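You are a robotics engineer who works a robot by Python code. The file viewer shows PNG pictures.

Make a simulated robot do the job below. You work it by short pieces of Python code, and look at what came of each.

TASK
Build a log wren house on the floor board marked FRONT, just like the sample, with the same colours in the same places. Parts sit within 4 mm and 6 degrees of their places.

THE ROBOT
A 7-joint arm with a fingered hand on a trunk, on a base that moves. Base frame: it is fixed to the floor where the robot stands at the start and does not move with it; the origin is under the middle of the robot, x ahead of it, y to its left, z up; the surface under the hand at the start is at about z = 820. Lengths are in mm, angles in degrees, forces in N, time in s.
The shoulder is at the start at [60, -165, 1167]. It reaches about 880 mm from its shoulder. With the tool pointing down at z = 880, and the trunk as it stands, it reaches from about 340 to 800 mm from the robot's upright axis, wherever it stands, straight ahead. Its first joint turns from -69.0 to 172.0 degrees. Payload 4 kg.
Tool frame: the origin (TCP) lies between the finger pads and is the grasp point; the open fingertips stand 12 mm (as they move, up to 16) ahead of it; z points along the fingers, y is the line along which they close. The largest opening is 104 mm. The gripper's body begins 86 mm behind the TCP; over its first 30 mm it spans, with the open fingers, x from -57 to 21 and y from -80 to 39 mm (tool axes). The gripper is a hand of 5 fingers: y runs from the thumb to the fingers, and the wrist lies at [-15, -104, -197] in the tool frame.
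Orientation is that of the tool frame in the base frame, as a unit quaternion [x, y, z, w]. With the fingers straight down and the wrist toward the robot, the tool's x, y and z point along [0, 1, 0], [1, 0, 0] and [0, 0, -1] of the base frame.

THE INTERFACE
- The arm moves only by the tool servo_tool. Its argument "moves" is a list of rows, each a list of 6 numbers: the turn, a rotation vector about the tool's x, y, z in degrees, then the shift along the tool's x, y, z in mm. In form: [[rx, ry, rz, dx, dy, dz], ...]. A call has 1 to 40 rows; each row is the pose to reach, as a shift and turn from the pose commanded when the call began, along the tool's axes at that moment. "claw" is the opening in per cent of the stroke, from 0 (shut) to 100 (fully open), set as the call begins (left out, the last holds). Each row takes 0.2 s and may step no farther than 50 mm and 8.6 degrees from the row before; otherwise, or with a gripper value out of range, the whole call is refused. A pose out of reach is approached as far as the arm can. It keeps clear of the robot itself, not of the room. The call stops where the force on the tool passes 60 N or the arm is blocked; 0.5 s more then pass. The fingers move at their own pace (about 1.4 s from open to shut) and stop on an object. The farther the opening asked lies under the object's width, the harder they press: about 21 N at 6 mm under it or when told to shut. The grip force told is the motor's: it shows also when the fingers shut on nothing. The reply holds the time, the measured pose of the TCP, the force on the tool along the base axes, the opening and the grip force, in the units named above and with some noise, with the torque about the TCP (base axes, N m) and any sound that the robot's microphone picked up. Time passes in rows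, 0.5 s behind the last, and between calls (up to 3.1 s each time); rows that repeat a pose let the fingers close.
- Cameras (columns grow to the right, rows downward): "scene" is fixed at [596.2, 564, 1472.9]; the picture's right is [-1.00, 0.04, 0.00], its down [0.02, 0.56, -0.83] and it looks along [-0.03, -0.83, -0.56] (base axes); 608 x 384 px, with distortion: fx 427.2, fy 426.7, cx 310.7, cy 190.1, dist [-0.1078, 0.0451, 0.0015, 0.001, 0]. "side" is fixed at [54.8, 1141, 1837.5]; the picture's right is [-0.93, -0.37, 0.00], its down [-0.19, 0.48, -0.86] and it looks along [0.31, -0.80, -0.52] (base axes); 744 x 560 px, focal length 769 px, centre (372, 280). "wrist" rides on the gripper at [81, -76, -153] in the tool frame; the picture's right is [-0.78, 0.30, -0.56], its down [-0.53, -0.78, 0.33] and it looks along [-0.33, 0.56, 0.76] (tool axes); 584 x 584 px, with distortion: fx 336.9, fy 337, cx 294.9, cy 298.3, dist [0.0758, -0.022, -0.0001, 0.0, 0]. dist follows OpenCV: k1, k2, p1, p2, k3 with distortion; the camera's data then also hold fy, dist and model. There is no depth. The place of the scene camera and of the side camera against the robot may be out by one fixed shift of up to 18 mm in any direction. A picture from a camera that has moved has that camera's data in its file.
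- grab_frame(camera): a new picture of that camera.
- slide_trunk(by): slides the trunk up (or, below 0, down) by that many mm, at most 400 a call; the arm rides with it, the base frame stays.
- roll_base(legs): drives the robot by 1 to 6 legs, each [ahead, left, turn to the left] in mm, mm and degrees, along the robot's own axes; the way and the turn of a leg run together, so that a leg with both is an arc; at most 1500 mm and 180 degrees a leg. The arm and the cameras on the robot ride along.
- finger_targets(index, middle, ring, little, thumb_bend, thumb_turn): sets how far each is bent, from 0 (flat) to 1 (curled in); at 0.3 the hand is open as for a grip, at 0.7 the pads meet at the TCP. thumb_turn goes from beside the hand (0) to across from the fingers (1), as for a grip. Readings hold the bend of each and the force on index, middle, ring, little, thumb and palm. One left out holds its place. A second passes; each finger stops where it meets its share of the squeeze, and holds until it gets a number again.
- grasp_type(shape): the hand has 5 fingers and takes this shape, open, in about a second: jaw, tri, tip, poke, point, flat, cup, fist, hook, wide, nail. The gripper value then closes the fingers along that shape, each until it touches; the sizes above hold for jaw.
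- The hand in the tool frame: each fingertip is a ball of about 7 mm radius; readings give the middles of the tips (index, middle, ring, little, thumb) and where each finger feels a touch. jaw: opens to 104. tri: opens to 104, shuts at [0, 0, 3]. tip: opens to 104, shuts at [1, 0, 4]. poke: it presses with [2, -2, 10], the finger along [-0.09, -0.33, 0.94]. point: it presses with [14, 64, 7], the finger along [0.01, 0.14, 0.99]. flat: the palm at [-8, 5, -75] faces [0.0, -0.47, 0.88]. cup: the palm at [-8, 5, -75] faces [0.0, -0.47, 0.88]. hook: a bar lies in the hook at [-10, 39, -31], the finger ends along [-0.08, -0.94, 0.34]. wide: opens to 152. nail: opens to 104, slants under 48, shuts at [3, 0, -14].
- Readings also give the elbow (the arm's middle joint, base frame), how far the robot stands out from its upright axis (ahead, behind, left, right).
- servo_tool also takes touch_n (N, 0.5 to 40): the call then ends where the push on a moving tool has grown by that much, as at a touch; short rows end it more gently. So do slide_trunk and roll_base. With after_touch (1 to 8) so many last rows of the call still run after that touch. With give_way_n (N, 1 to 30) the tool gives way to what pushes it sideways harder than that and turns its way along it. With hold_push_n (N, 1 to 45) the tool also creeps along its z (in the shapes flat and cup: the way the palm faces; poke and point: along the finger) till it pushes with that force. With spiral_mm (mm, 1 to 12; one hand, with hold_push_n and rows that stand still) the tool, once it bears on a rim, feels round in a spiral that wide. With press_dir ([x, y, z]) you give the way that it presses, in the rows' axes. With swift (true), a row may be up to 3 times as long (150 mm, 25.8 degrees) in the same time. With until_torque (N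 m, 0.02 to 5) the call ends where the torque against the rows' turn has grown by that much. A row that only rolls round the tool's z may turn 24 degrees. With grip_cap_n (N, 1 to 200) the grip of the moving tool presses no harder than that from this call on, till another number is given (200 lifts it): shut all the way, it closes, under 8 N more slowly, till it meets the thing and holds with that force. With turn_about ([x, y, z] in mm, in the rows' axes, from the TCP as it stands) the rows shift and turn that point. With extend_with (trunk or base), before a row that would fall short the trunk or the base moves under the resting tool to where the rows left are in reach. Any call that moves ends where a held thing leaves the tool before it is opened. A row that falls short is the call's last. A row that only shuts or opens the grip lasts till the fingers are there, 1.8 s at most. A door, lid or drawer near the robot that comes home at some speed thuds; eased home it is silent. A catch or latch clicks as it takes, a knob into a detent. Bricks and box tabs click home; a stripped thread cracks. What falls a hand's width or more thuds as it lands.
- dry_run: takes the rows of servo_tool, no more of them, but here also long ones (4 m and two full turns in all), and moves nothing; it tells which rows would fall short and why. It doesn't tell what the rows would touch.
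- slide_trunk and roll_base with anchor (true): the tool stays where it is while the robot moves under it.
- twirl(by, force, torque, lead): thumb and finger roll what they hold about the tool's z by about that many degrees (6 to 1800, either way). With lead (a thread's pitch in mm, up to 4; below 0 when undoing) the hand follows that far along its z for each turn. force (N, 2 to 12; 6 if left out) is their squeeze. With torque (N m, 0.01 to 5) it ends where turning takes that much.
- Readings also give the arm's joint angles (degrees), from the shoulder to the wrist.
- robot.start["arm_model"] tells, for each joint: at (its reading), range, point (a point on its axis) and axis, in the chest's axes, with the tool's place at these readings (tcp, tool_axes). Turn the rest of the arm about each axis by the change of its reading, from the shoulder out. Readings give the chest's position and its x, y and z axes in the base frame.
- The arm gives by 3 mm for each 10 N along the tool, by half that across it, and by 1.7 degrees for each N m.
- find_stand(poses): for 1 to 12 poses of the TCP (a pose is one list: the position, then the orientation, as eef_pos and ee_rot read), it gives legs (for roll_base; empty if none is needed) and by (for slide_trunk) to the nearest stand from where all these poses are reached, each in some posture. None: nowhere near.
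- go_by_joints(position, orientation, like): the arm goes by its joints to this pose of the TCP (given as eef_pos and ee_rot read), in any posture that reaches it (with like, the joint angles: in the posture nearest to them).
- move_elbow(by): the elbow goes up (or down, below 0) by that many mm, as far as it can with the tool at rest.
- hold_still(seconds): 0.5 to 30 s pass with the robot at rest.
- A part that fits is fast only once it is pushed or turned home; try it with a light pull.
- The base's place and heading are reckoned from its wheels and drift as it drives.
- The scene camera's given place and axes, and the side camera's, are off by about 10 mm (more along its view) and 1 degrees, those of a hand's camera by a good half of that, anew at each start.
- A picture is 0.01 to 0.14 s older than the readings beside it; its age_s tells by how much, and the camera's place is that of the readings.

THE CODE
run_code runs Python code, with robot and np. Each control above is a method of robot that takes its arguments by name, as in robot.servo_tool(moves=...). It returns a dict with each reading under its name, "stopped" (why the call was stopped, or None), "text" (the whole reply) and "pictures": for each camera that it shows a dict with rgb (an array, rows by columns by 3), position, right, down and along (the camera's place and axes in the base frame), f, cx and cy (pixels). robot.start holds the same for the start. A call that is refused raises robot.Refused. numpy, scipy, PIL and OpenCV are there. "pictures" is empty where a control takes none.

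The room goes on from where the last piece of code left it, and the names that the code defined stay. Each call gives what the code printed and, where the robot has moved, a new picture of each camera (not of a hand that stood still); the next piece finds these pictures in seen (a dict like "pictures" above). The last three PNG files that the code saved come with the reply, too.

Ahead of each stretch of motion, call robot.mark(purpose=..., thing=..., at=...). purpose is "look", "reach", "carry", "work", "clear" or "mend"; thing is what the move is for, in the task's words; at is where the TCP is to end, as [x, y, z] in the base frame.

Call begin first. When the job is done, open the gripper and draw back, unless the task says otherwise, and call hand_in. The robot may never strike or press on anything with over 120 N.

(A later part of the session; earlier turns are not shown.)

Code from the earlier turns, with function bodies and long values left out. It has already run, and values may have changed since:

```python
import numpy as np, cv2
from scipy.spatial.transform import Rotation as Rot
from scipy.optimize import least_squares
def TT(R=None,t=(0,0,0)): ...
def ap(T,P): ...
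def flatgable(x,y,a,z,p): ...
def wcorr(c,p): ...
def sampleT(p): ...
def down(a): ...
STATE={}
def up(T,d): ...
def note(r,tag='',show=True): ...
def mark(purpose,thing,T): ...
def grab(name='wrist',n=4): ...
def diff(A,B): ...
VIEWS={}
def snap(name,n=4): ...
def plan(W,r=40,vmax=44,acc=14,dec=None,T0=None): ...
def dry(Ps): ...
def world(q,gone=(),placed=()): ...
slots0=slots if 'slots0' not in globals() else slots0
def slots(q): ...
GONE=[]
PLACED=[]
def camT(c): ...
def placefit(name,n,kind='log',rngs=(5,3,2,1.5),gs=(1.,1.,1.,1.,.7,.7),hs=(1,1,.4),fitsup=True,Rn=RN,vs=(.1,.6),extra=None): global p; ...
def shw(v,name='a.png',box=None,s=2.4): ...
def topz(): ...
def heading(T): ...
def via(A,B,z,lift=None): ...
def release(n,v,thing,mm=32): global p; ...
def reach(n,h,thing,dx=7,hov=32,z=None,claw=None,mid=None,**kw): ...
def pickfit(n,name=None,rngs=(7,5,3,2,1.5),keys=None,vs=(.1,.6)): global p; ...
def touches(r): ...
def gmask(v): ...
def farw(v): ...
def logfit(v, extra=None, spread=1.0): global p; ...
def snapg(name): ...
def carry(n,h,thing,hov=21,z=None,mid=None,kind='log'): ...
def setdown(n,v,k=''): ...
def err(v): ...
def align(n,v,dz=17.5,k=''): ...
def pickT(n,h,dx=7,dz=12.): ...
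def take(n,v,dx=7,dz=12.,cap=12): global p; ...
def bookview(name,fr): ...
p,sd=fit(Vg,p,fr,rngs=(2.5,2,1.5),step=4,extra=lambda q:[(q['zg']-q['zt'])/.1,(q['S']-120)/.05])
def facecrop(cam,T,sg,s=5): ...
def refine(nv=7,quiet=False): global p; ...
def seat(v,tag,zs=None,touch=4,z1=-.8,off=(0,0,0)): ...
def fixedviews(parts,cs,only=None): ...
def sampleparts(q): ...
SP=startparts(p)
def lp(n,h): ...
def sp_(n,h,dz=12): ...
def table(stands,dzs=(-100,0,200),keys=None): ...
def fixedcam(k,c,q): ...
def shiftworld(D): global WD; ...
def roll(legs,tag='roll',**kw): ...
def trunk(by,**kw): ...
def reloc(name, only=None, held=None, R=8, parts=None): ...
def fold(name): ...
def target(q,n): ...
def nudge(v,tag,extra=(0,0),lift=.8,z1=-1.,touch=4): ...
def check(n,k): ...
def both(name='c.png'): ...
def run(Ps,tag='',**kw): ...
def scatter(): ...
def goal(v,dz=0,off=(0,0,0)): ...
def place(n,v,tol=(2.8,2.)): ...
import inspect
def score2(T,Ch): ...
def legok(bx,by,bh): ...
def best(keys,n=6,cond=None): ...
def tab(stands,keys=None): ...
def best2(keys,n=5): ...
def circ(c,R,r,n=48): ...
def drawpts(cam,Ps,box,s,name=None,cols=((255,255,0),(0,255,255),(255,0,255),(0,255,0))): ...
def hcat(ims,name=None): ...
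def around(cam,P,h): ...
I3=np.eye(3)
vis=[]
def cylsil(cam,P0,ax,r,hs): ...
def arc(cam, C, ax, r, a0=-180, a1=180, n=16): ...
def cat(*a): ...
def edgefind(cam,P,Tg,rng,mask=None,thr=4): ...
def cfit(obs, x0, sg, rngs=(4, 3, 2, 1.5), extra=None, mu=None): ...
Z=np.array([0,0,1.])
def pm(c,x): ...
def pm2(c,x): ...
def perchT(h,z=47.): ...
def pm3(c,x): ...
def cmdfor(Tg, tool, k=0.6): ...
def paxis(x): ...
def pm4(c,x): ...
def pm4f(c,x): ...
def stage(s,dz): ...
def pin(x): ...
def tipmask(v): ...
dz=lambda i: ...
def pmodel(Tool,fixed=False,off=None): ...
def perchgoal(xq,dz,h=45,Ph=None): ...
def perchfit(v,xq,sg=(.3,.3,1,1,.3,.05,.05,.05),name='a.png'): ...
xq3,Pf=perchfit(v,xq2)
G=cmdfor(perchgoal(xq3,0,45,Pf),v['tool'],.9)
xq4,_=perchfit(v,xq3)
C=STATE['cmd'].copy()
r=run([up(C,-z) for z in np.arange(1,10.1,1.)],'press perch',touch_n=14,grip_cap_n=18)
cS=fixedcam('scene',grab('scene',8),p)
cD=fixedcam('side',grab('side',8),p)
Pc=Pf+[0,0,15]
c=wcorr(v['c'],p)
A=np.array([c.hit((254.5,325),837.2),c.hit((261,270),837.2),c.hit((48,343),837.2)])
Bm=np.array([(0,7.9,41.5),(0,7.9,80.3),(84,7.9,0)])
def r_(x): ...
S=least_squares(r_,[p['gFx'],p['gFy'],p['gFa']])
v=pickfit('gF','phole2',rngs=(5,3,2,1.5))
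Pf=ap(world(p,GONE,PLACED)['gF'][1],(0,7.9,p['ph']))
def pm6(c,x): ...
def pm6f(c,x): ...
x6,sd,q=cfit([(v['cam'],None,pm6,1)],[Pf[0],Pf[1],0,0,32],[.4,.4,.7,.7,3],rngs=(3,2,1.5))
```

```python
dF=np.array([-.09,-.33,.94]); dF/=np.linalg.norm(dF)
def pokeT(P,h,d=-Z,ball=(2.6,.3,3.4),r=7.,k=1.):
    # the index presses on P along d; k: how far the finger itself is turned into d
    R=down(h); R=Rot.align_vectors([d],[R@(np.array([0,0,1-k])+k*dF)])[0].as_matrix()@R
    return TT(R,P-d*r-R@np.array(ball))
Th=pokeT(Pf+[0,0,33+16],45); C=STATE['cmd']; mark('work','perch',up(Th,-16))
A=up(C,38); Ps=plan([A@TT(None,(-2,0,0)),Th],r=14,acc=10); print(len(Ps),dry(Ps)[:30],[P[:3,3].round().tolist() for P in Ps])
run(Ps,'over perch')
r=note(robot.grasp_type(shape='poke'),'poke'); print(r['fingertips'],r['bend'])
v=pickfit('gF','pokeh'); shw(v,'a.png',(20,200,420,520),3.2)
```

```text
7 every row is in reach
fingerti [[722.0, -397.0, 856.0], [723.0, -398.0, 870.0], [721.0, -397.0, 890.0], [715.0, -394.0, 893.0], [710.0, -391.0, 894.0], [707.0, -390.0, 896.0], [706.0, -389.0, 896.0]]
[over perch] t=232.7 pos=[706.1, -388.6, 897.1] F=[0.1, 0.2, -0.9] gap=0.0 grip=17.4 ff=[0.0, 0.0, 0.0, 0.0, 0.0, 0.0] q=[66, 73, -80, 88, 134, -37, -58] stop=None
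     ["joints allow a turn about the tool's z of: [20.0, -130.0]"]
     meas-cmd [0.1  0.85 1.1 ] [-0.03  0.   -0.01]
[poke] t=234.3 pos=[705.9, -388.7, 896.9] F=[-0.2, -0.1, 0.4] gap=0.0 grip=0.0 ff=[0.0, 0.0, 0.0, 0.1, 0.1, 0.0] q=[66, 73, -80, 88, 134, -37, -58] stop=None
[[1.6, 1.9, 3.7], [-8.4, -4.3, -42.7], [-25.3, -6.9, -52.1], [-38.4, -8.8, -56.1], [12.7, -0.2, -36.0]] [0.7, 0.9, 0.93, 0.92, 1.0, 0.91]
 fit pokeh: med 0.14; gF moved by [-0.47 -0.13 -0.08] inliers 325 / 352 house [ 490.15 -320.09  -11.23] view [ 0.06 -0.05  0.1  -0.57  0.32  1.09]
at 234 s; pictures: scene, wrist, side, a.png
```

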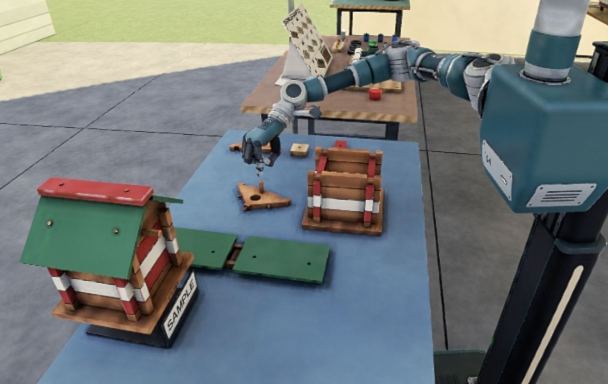

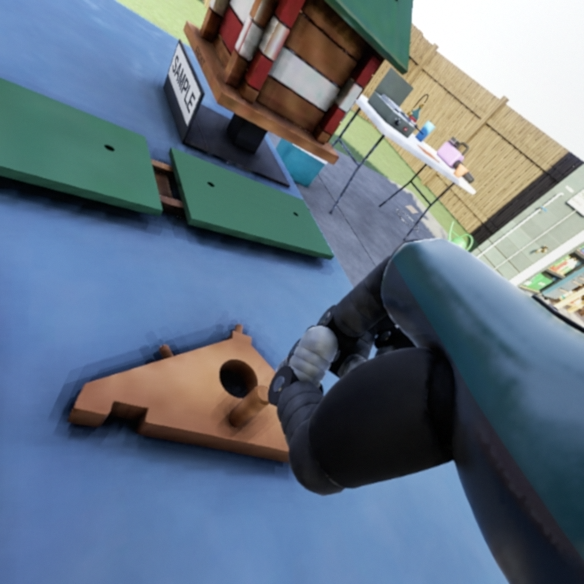

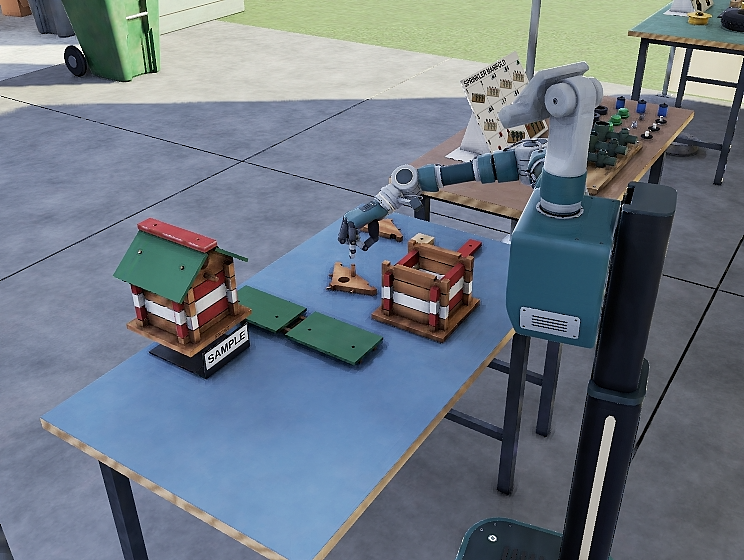

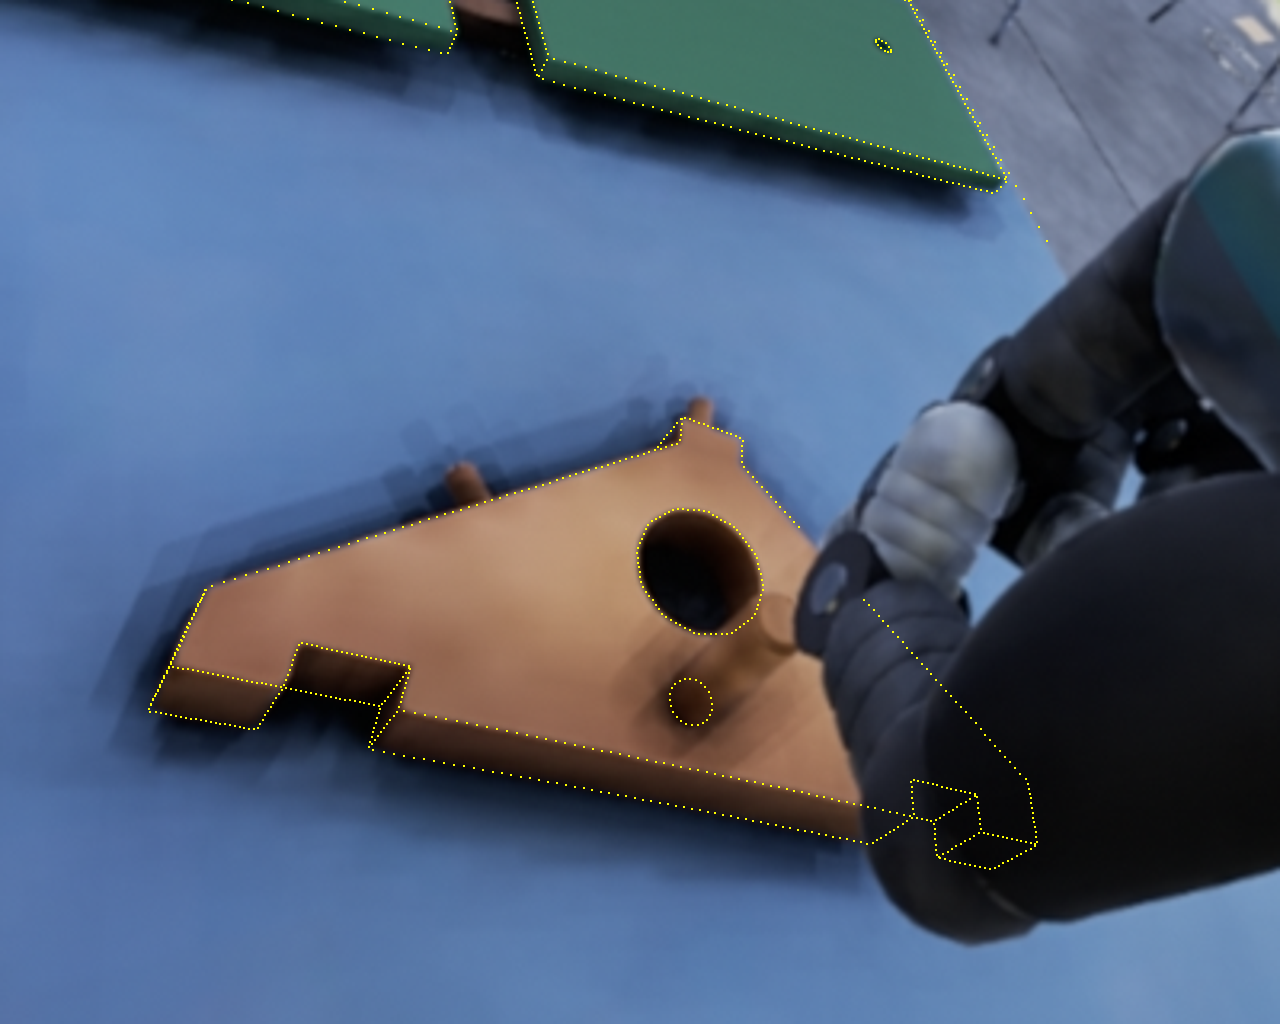

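```python
Pf=ap(world(p,GONE,PLACED)['gF'][1],(0,7.9,p['ph']))
cS0=fixedcam('scene',grab('scene',10),p); cD0=fixedcam('side',grab('side',10),p)
print(cfit([(v['cam'],tipmask(v)|v['mask']|(np.arange(584)[None]>266),pm6,1)],[Pf[0],Pf[1],0,0,33],[.2,.2,.3,.3,3],rngs=(3,2,1.5)))
G=cmdfor(pokeT(Pf+[0,0,33+1.5],45,ball=(2.,1.2,3.6)),v['tool'],.6)
run([up(G,9),up(G,3.5),G],'to perch')
z0=STATE['T'][2,3]
r=run([STATE['cmd']]*7,'press perch',hold_push_n=22); print(r['fingertips'],r['bend'],z0)
cS=fixedcam('scene',grab('scene',10),p); cD=fixedcam('side',grab('side',10),p)
hcat([drawpts(k,[circ(Pf+[0,0,33],I3,6,12),circ(Pf,I3,6,12)],around(k,Pf+[0,0,20],16),14) for k in(cS0,cS,cD0,cD)],'b.png')
```

```text
(array([ 704.47, -386.59,   -0.02,    0.1 ,   34.54]), array([0.2 , 0.16, 0.29, 0.21, 0.57]), (35, 0.2))
[to perch] t=235.5 pos=[704.7, -386.6, 881.5] F=[0.6, 1.4, 0.0] gap=0.0 grip=0.0 ff=[0.0, 0.0, 0.1, 0.1, 0.0, 0.0] q=[64, 72, -79, 87, 135, -36, -61] stop=None
     ["joints allow a turn about the tool's z of: [20.0, -130.0]"]
     meas-cmd [-0.05  2.56  0.07] [0.03 0.34 0.14]
[press perch] t=237.0 pos=[706.9, -388.2, 878.2] F=[0.9, 1.3, 21.2] gap=0.0 grip=0.1 ff=[21.7, 0.1, 0.1, 0.1, 0.1, 0.0] q=[61, 72, -78, 86, 137, -36, -64] stop=None
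     ['mean force: [0.27, -0.12, 14.32]', 'touch: [[3.0, 4.9, 10.8], -, -, -, -]', "joints allow a turn about the tool's z of: [20.0, -130.0]"]
[[2.0, 3.8, 4.4], [-8.9, -4.0, -47.2], [-25.2, -7.4, -55.4], [-37.3, -8.1, -62.6], [6.0, -3.0, -40.6]] [0.7, 0.93, 0.95, 0.96, 1.0, 1.0] 881.5
at 237 s; pictures: scene, wrist, side, b.png
```

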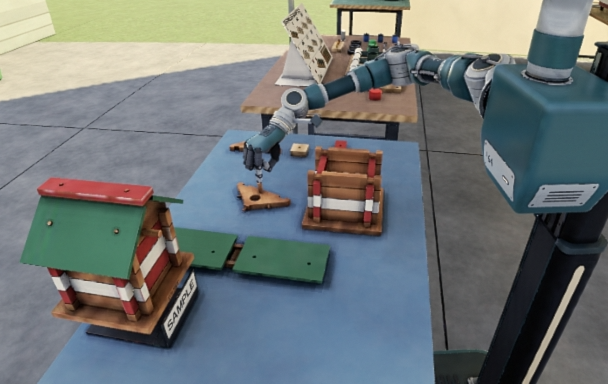

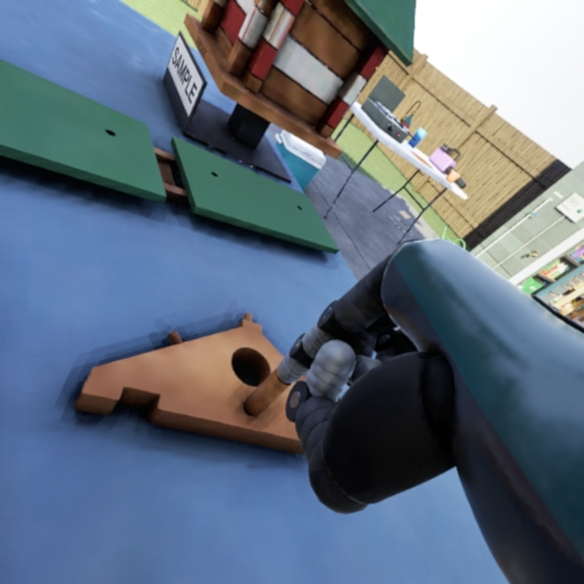

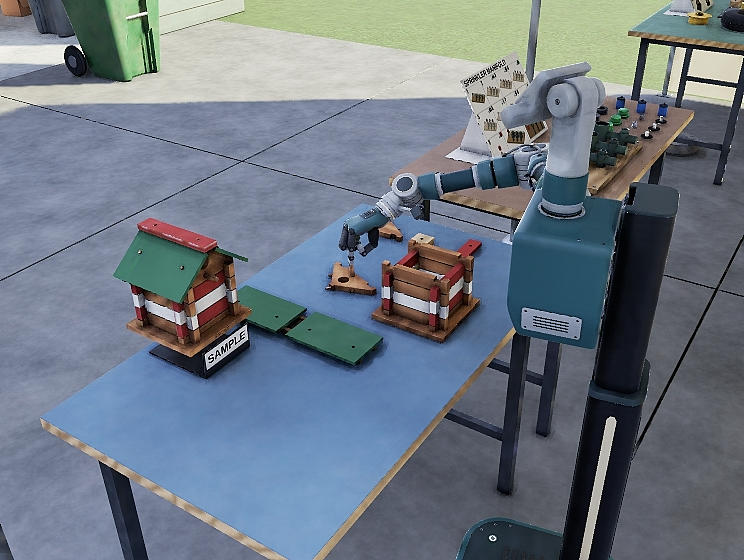

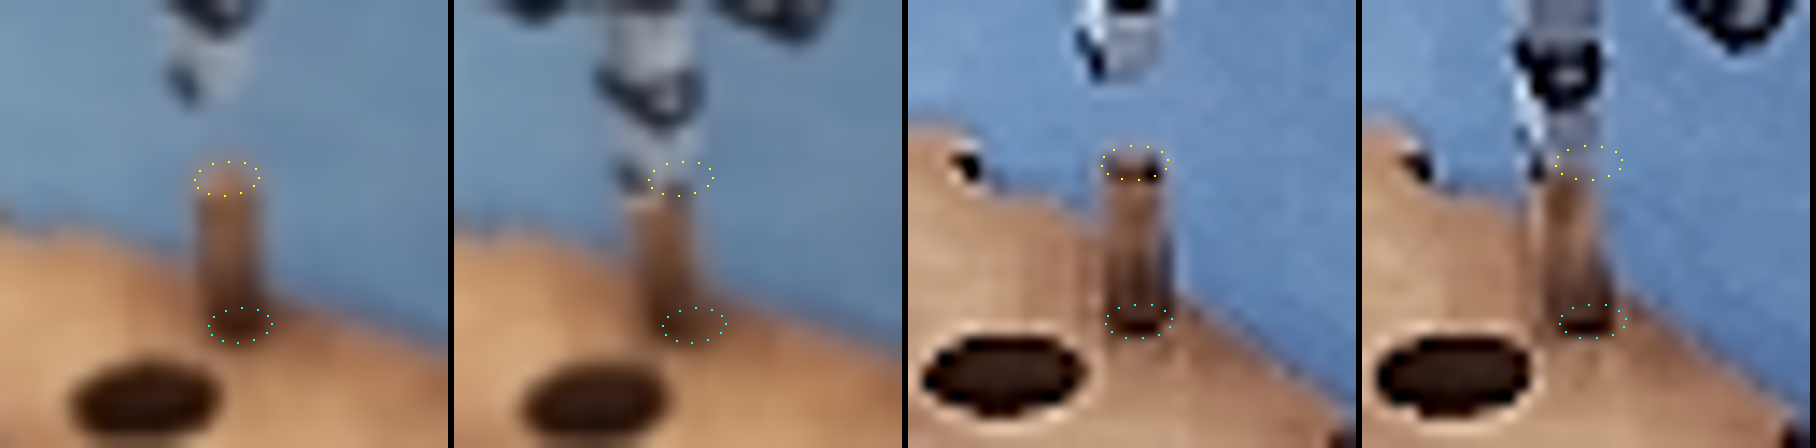

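```python
print('contact',ap(STATE['T'],(3,4.9,10.8))-Pf, diff(STATE['T'],STATE['cmd']))
v=snap('pokep',6); c=wcorr(v['c'],p)
v=pickfit('gF','pokep'); Pf=ap(world(p,GONE,PLACED)['gF'][1],(0,7.9,p['ph'])); print('contact',ap(v['tool'],(3,4.9,10.8))-Pf)
def pm7(c,x):
    P0=np.array([x[0],x[1],Pf[2]]); a=np.array([x[2],x[3],30.]); a/=np.linalg.norm(a); return cylsil(c,P0,a,5.95,np.linspace(4,27,12))
x7,sd,q=cfit([(v['cam'],None,pm7,1),(cS,None,pm7,.7),(cD,None,pm7,.7)],[Pf[0],Pf[1],2,0],[.5,.5,2,2],rngs=(3,2,1.5)); print(x7-[Pf[0],Pf[1],0,0],sd,q)
hcat([drawpts(v['cam'],[pm7(v['cam'],x7)[0]],around(v['cam'],Pf+[0,0,15],40),9),drawpts(v['cam'],[],around(v['cam'],Pf+[0,0,15],40),9)],'a.png')
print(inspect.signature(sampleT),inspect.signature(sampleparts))
SP=sampleparts(p); Gs=SP['GF'][1]; Pp=ap(Gs,(0,7.9+15,p['ph'])); print(Gs.round(2)); vis=[]
for k,vv in VIEWS.items():
    cc=vv.get('cam')
    if cc is None: continue
    q=(Pp-cc.t)@cc.R
    if q[2]>20:
        u=cc.proj(Pp)
        if 10<u[0]<574 and 10<u[1]<574 and not vv['mask'][int(u[1]),int(u[0])] and np.hypot(*q[:2])<1.2*q[2]: vis.append((int(np.linalg.norm(q)),k))
vis.sort(); print(vis)
def sp(Lp): return [circ(ap(Gs,(0,7.9+l,p['ph'])),Gs[:3,:3][:,[0,2,1]],6,16) for l in(0,Lp)]
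hcat([drawpts(cc,sp(31),around(cc,Pp,h),230/h) for cc,h in [(cS,20),(cD,20)]+[(VIEWS[k]['cam'],int(14000/d)) for d,k in vis[:2]]],'b.png')
```

```text
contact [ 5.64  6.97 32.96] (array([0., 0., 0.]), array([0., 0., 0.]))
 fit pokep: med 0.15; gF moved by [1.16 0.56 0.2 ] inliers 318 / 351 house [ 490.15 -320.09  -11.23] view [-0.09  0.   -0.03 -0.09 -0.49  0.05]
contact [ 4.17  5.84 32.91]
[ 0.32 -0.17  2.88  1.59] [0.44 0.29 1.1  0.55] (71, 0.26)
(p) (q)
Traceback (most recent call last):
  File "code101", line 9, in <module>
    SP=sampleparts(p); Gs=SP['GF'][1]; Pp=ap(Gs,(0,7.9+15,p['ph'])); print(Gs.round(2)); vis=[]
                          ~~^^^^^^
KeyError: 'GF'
at 237 s; pictures: a.png
```

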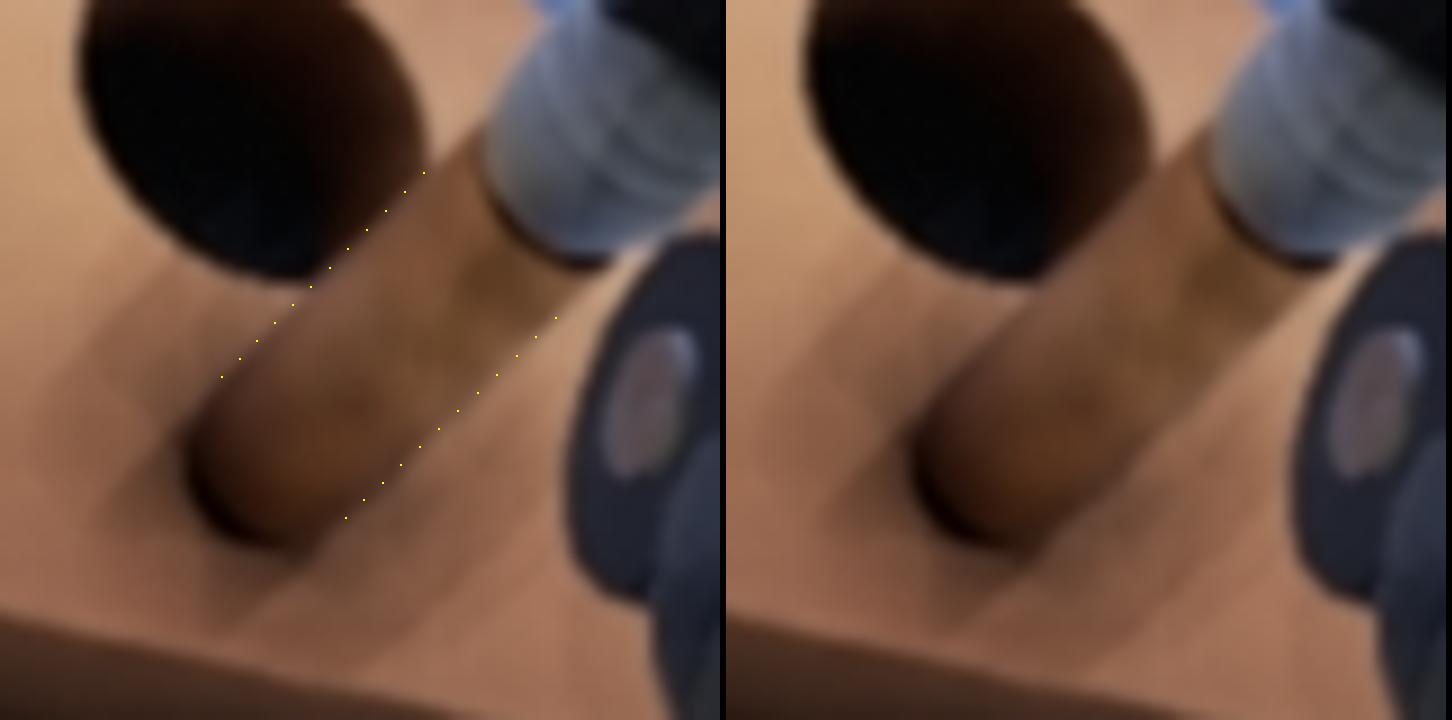

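```python
Gs=sampleT(p)@slots0(p)['GF'][1]; Pp=ap(Gs,(0,7.9+15,p['ph'])); print(Gs.round(2)); vis=[]
for k,vv in VIEWS.items():
    cc=vv.get('cam')
    if cc is None: continue
    q=(Pp-cc.t)@cc.R
    if q[2]>20:
        u=cc.proj(Pp)
        if 10<u[0]<574 and 10<u[1]<574 and not vv['mask'][int(u[1]),int(u[0])] and np.hypot(*q[:2])<1.2*q[2]: vis.append((int(np.linalg.norm(q)),k))
vis.sort(); print(vis)
def sp(Lp): return [circ(ap(Gs,(0,7.9+l,p['ph'])),Gs[:3,:3][:,[0,2,1]],6,16) for l in(0,Lp)]
hcat([drawpts(cc,sp(31),around(cc,Pp,h),230/h) for cc,h in [(cS,20),(cD,20)]+[(VIEWS[k]['cam'],int(14000/d)) for d,k in vis[:2]]],'b.png')
hcat([drawpts(cc,[],around(cc,Pp,h),230/h) for cc,h in [(cS,20),(cD,20)]+[(VIEWS[k]['cam'],int(14000/d)) for d,k in vis[:2]]],'c.png')
```

```text
[[   0.2    -0.98    0.    870.04]
 [   0.98    0.2     0.     10.28]
 [   0.      0.      1.   1018.26]
 [   0.      0.      0.      1.  ]]
[]
at 237 s; pictures: b.png, c.png
```

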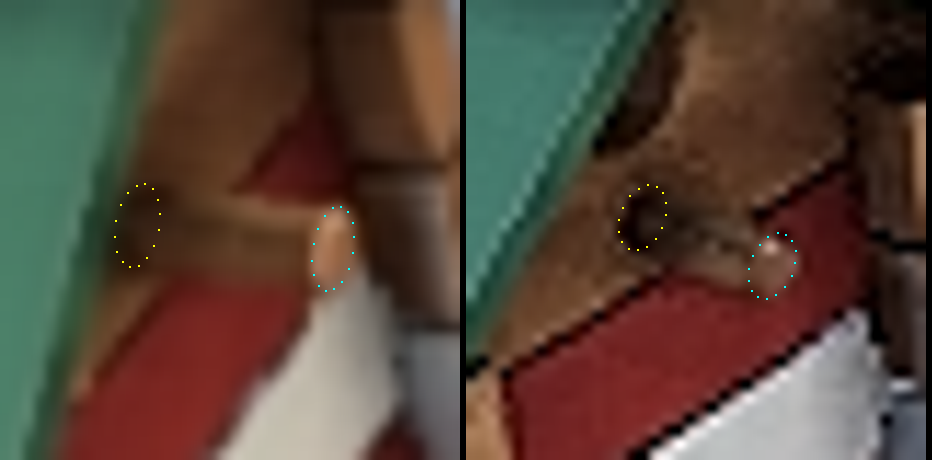

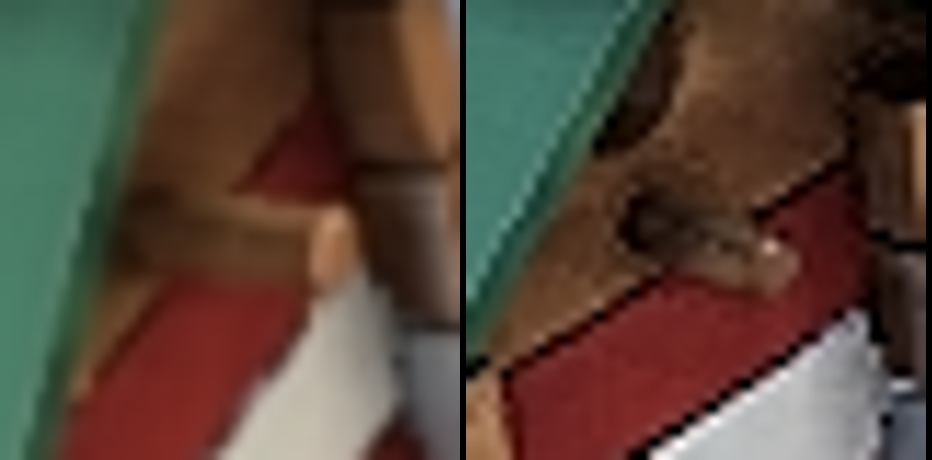

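```python
C=STATE['cmd'].copy(); d=np.array([-3.6,-1.9,0])
r=run([up(C,d*s) for s in(.35,.7,1,1,1,1,1,1)],'press perch 2',hold_push_n=27); print(r['text'])
def perchstate(name):
    global Pf,cS,cD
    v=pickfit('gF',name); Pf=ap(world(p,GONE,PLACED)['gF'][1],(0,7.9,p['ph'])); tc=touches(STATE['r'])[0]
    print('ball',ap(v['tool'],STATE['r']['fingertips'][0])-Pf,'contact',None if tc is None else ap(v['tool'],tc)-Pf)
    cS=fixedcam('scene',grab('scene',8),p); cD=fixedcam('side',grab('side',8),p)
    x7,sd,q=cfit([(v['cam'],None,pm7,1),(cS,None,pm7,.7),(cD,None,pm7,.7)],[Pf[0],Pf[1],0,0],[.5,.5,2,2],rngs=(4,3,2,1.5)); print(x7-[Pf[0],Pf[1],0,0],sd,q)
    hcat([drawpts(v['cam'],[pm7(v['cam'],x7)[0]],around(v['cam'],Pf+[0,0,15],40),8)]+[drawpts(k,[circ(Pf+[0,0,30],I3,6,12),circ(Pf,I3,6,12)],around(k,Pf+[0,0,20],16),18) for k in(cS,cD)],'a.png')
    return v,x7
v,x7=perchstate('pokep2')
```

```text
[press perch 2] t=239.2 pos=[704.8, -391.4, 876.4] F=[0.7, 1.1, 26.0] gap=0.0 grip=0.0 ff=[25.8, 0.1, 0.1, 0.0, 0.0, 0.0] q=[60, 72, -77, 86, 138, -36, -65] stop=None
     ['mean force: [0.95, 2.1, 26.63]', 'touch: [[1.7, 5.9, 10.5], -, -, -, -]', "joints allow a turn about the tool's z of: [20.0, -130.0]"]
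clock: 239.2
eef_pos: [704.8, -391.4, 876.4]
ee_rot: [0.377, 0.907, 0.183, 0.029]
ft_force: [0.7, 1.1, 26.0]
mean force: [0.95, 2.1, 26.63]
moment: [0.21, -0.14, -0.03]
finger_gap: 0.0
finger_force: 0.0
shape: poke
bend: [0.68, 0.93, 0.95, 0.96, 1.0, 1.0]
finger forces: [25.8, 0.1, 0.1, 0.0, 0.0, 0.0]
fingertips: [[2.3, 3.9, 4.5], [-8.9, -4.0, -47.2], [-25.2, -7.4, -55.4], [-37.3, -8.1, -62.6], [6.0, -3.0, -40.6]]
touch: [[1.7, 5.9, 10.5], -, -, -, -]
joint angles: [60.4, 71.9, -77.0, 86.2, 138.0, -35.5, -64.9]
elbow: [304.7, -582.0, 1113.8]
joints allow a turn about the tool's z of: [20.0, -130.0]
trunk travel left (down, up): [-664.0, 246.0]
robot x, y, heading: [137.9, -98.3, -0.1]
stands out: [616.0, 240.0, 240.0, 546.0]
chest position: [134.3, -102.2, 1169.5]
chest axes: [[1.0, -0.0028, 0.001], [0.0028, 1.0, 0.0021], [-0.001, -0.002, 1.0]]
 fit pokep2: med 0.15; gF moved by [-0.33 -0.26 -0.06] inliers 301 / 344 house [ 490.15 -320.09  -11.23] view [-0.02 -0.02  0.02 -0.33 -0.22  0.46]
ball [ 0.29  1.08 37.46] contact [ 3.2   3.84 32.53]
[ 0.35 -0.16  1.55  1.01] [0.43 0.29 1.04 0.55] (72, 0.3)
at 239 s; pictures: scene, wrist, side, a.png
```

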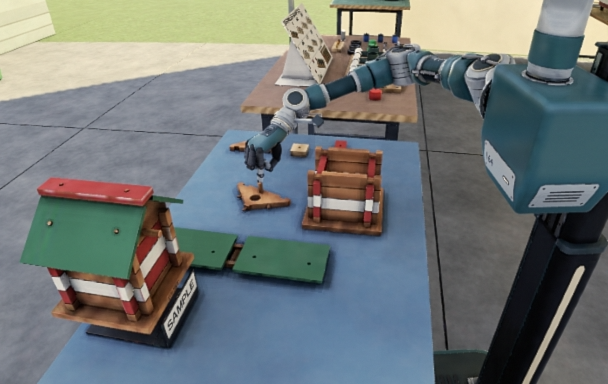

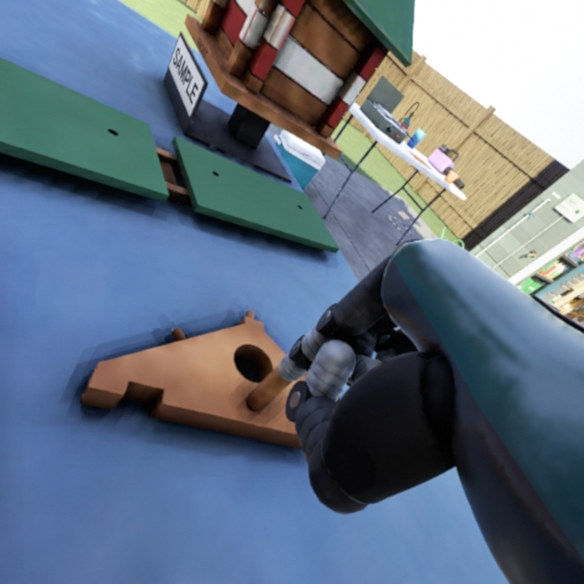

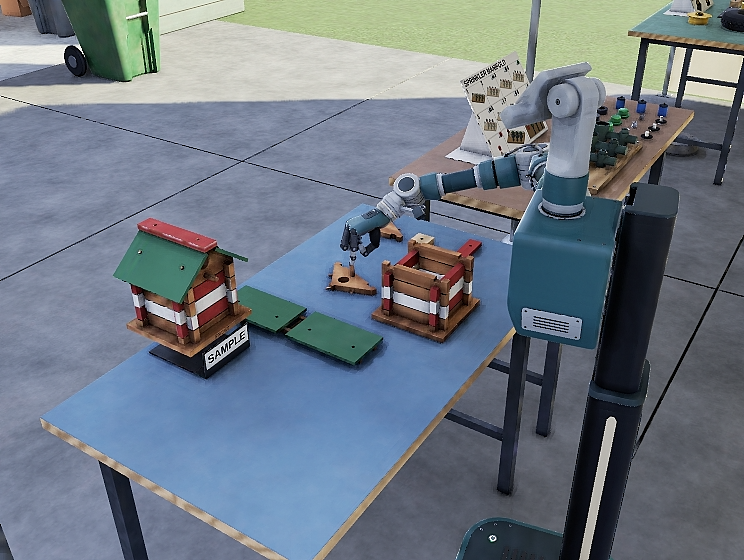

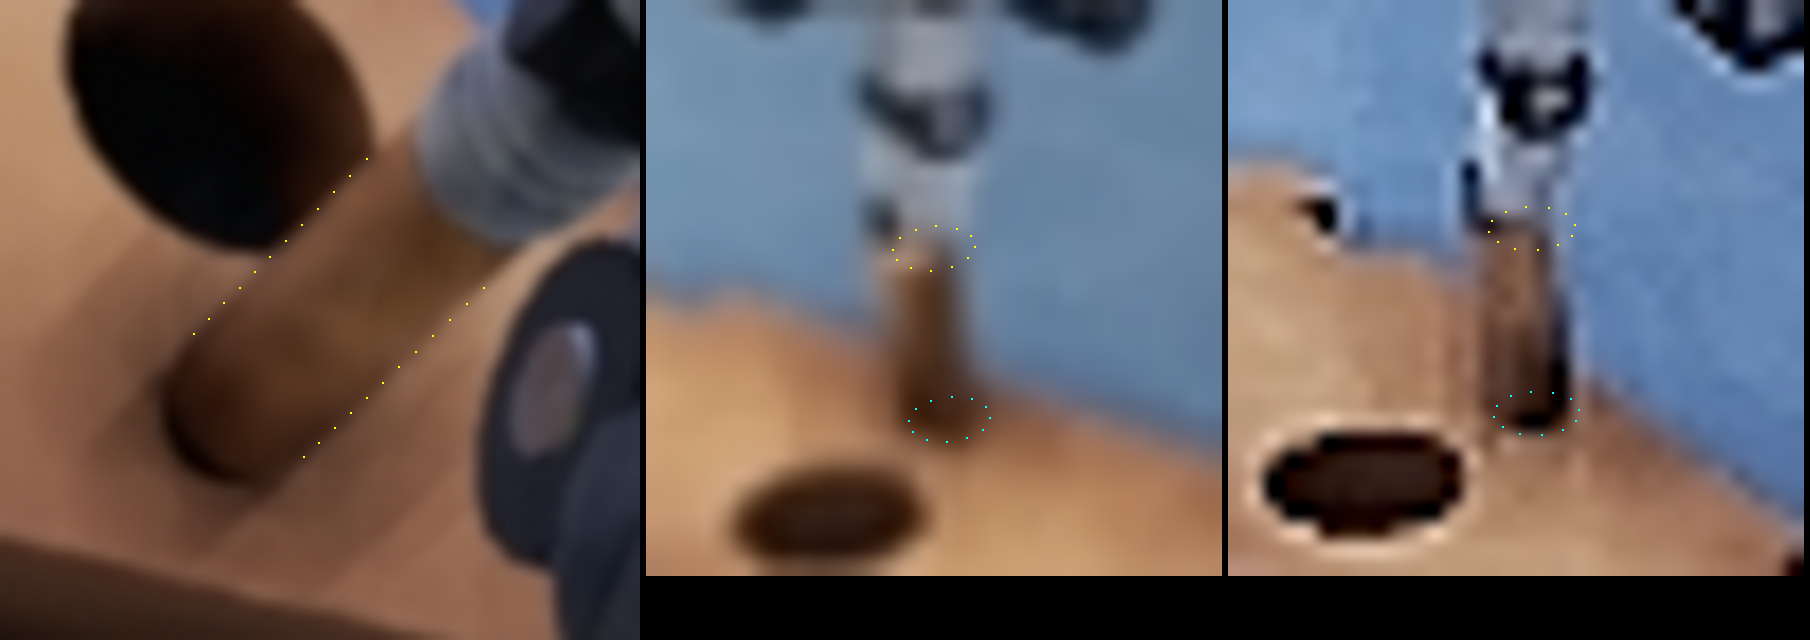

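```python
ims=[]
for k,x in(('pokeh',[Pf[0]-.8,Pf[1]-.3,0,0]),('pokep2',x7)):
    c=VIEWS[k]['cam']; Pk=ap(VIEWS[k]['parts']['gF'][1],(0,7.9,p['ph'])); P0=np.array([x[0],x[1],Pk[2]]) if k=='pokep2' else Pk; a=np.array([x[2],x[3],30.]); a/=np.linalg.norm(a)
    c2=c.copy(); c2.img=np.clip((np.asarray(c.img,np.float32)/255)**.6*300-20,0,255)
    box=around(c,P0+[0,0,3],18)
    ims+= [drawpts(c2,[],box,13),drawpts(c2,[arc(c,P0+a*g,a,5.95,-90,90,12)[0] for g in(0,3)]+[arc(c,Pk,Z,4.5,-90,90,12)[0]],box,13)]
hcat(ims,'a.png')
c=VIEWS['lperch']; cc=wcorr(c['c'],p); cc.img=np.clip((np.asarray(cc.img,np.float32)/255)**.6*300-20,0,255)
hcat([drawpts(cc,[],(230,350,310,410),12)],'b.png')
```

```text
at 239 s; pictures: a.png, b.png
```

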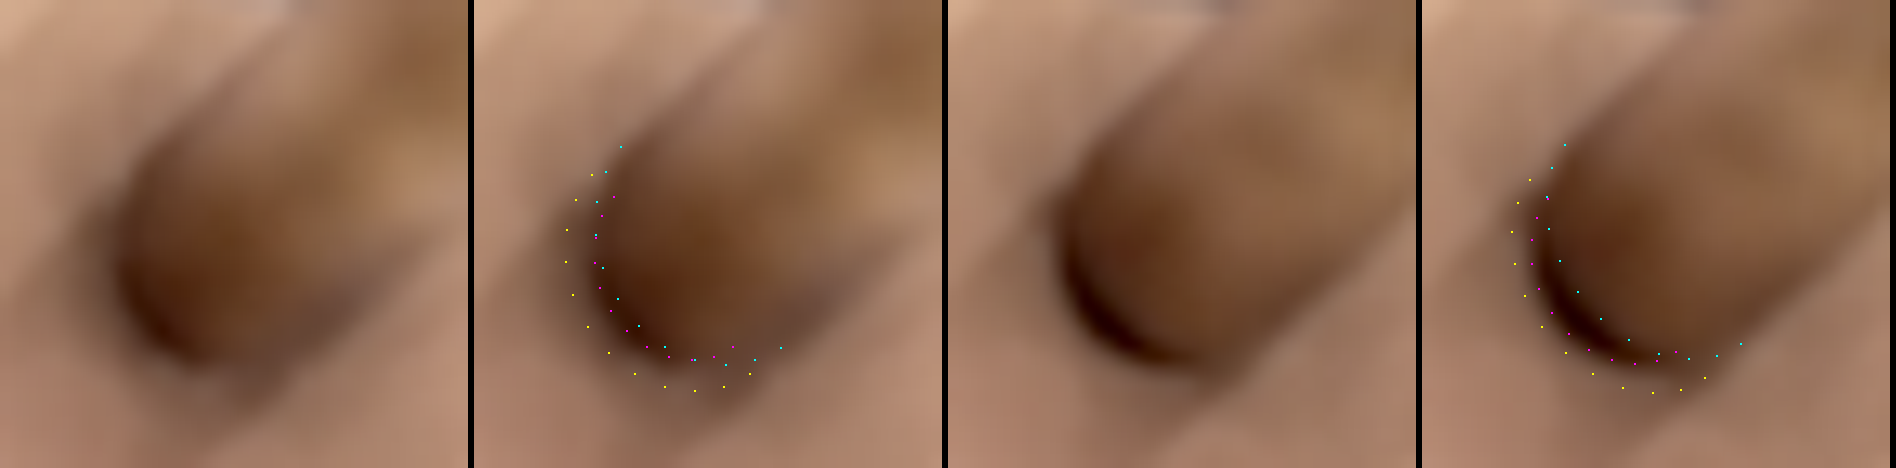

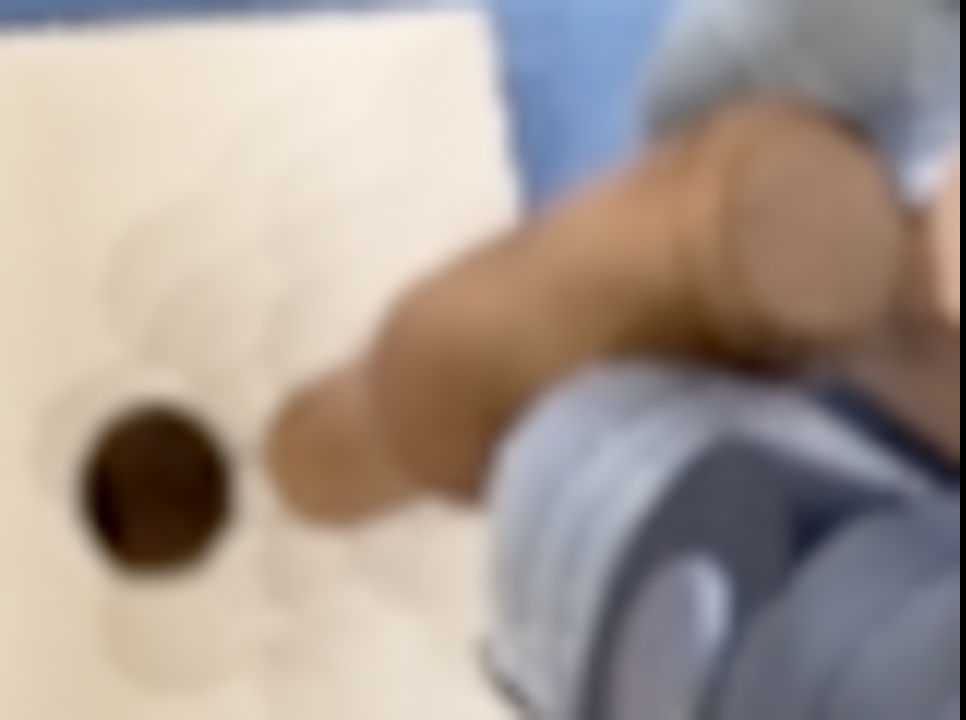

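```python
C=STATE['cmd'].copy(); d=np.array([-2.6,-1.6,0])
r=run([up(C,d*s) for s in(.5,1,1,1,1)],'press perch 3',hold_push_n=27)
v,x7=perchstate('pokep3')
```

```text
[press perch 3] t=240.5 pos=[701.2, -391.2, 877.8] F=[0.9, 1.4, 28.1] gap=0.0 grip=0.1 ff=[27.9, 0.0, 0.1, 0.0, 0.1, 0.0] q=[60, 72, -77, 86, 138, -36, -65] stop=None
     ['mean force: [1.35, 1.67, 27.33]', 'touch: [[2.5, 2.5, 8.6], -, -, -, -]', "joints allow a turn about the tool's z of: [20.0, -130.0]"]
 fit pokep3: med 0.13; gF moved by [-0.81 -1.31 -0.21] inliers 293 / 332 house [ 490.15 -320.09  -11.23] view [-0.07  0.02  0.02 -0.29 -0.16 -0.13]
ball [-4.13 -3.57 38.8 ] contact [-1.84  0.95 34.33]
[-0.21 -0.37 -1.96 -1.58] [0.44 0.31 1.06 0.53] (70, 0.22)
at 241 s; pictures: scene, wrist, side, a.png
```

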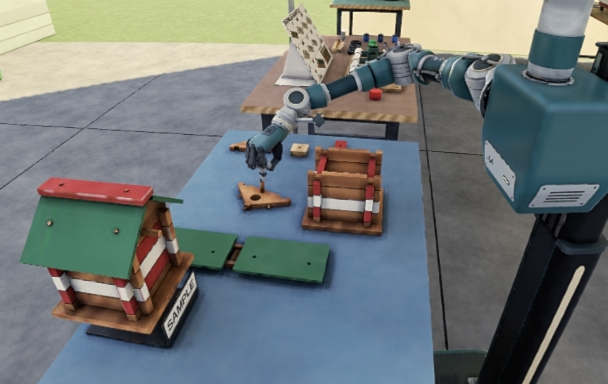

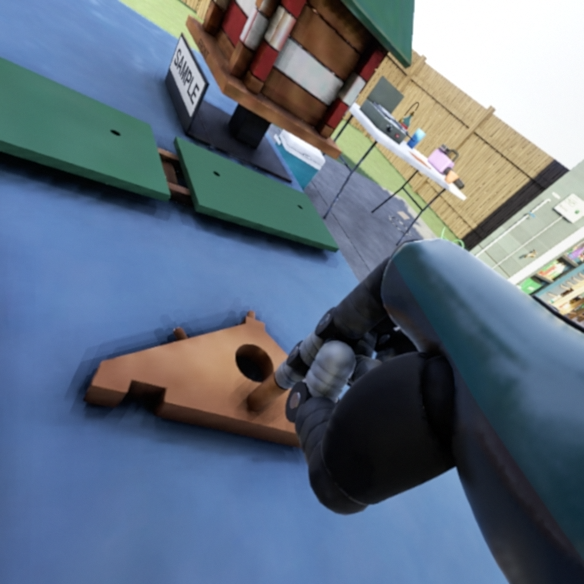

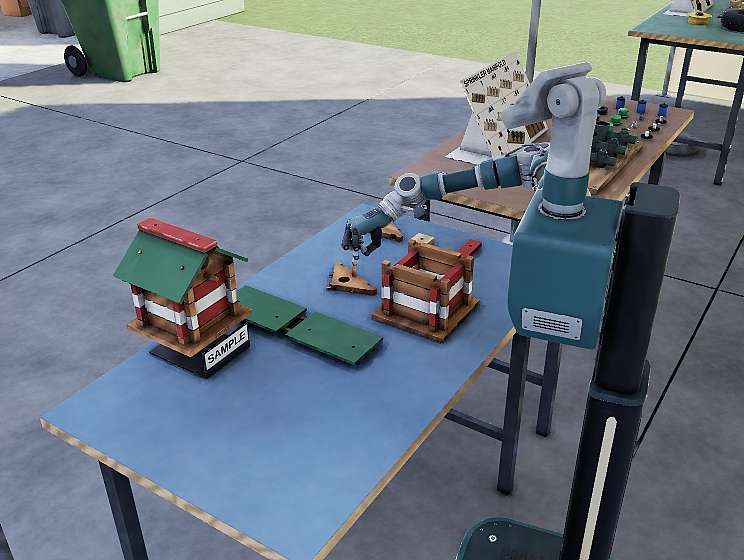

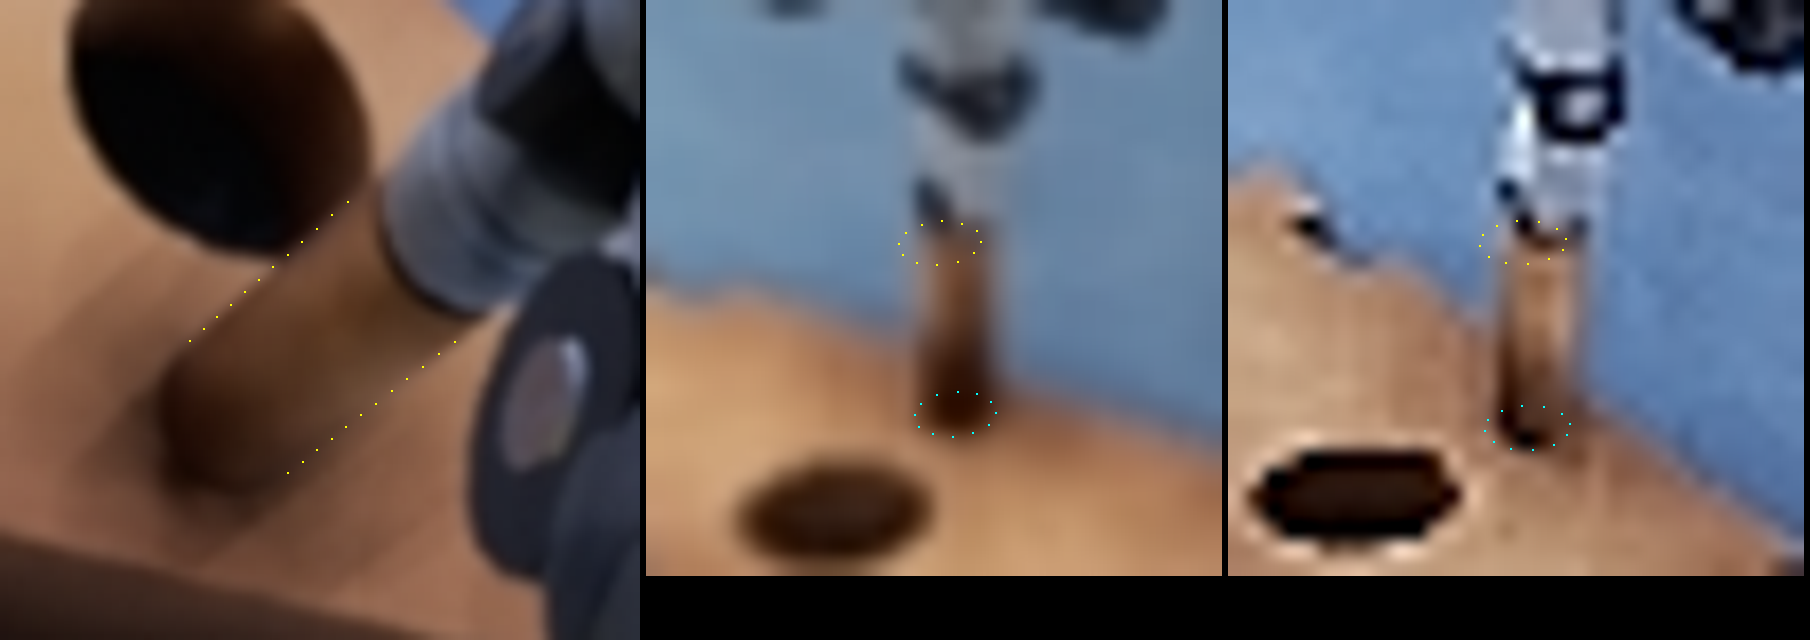

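```python
C=STATE['cmd'].copy(); d=np.array([.8,.6,0])
r=run([up(C,d*s) for s in(.3,.6,1,1,1,1)],'press perch 4',hold_push_n=40)
v,x7=perchstate('pokep4')
```

```text
[press perch 4] t=242.2 pos=[702.9, -391.0, 876.2] F=[0.3, 0.5, 38.5] gap=0.0 grip=0.0 ff=[39.0, 0.1, 0.0, 0.0, 0.0, 0.0] q=[59, 72, -76, 86, 139, -35, -66] stop=None
     ['mean force: [0.55, 2.01, 38.53]', 'touch: [[0.9, 4.6, 10.6], -, -, -, -]', "joints allow a turn about the tool's z of: [20.0, -130.0]"]
 fit pokep4: med 0.14; gF moved by [ 0.11  0.21 -0.03] inliers 295 / 337 house [ 490.15 -320.09  -11.23] view [-0.13  0.07  0.07 -0.68 -0.36 -0.75]
ball [-1.11 -0.8  37.06] contact [ 2.46  2.31 32.1 ]
[ 0.22 -0.24  1.29  0.55] [0.44 0.29 1.06 0.53] (67, 0.32)
at 242 s; pictures: scene, wrist, side, a.png
```

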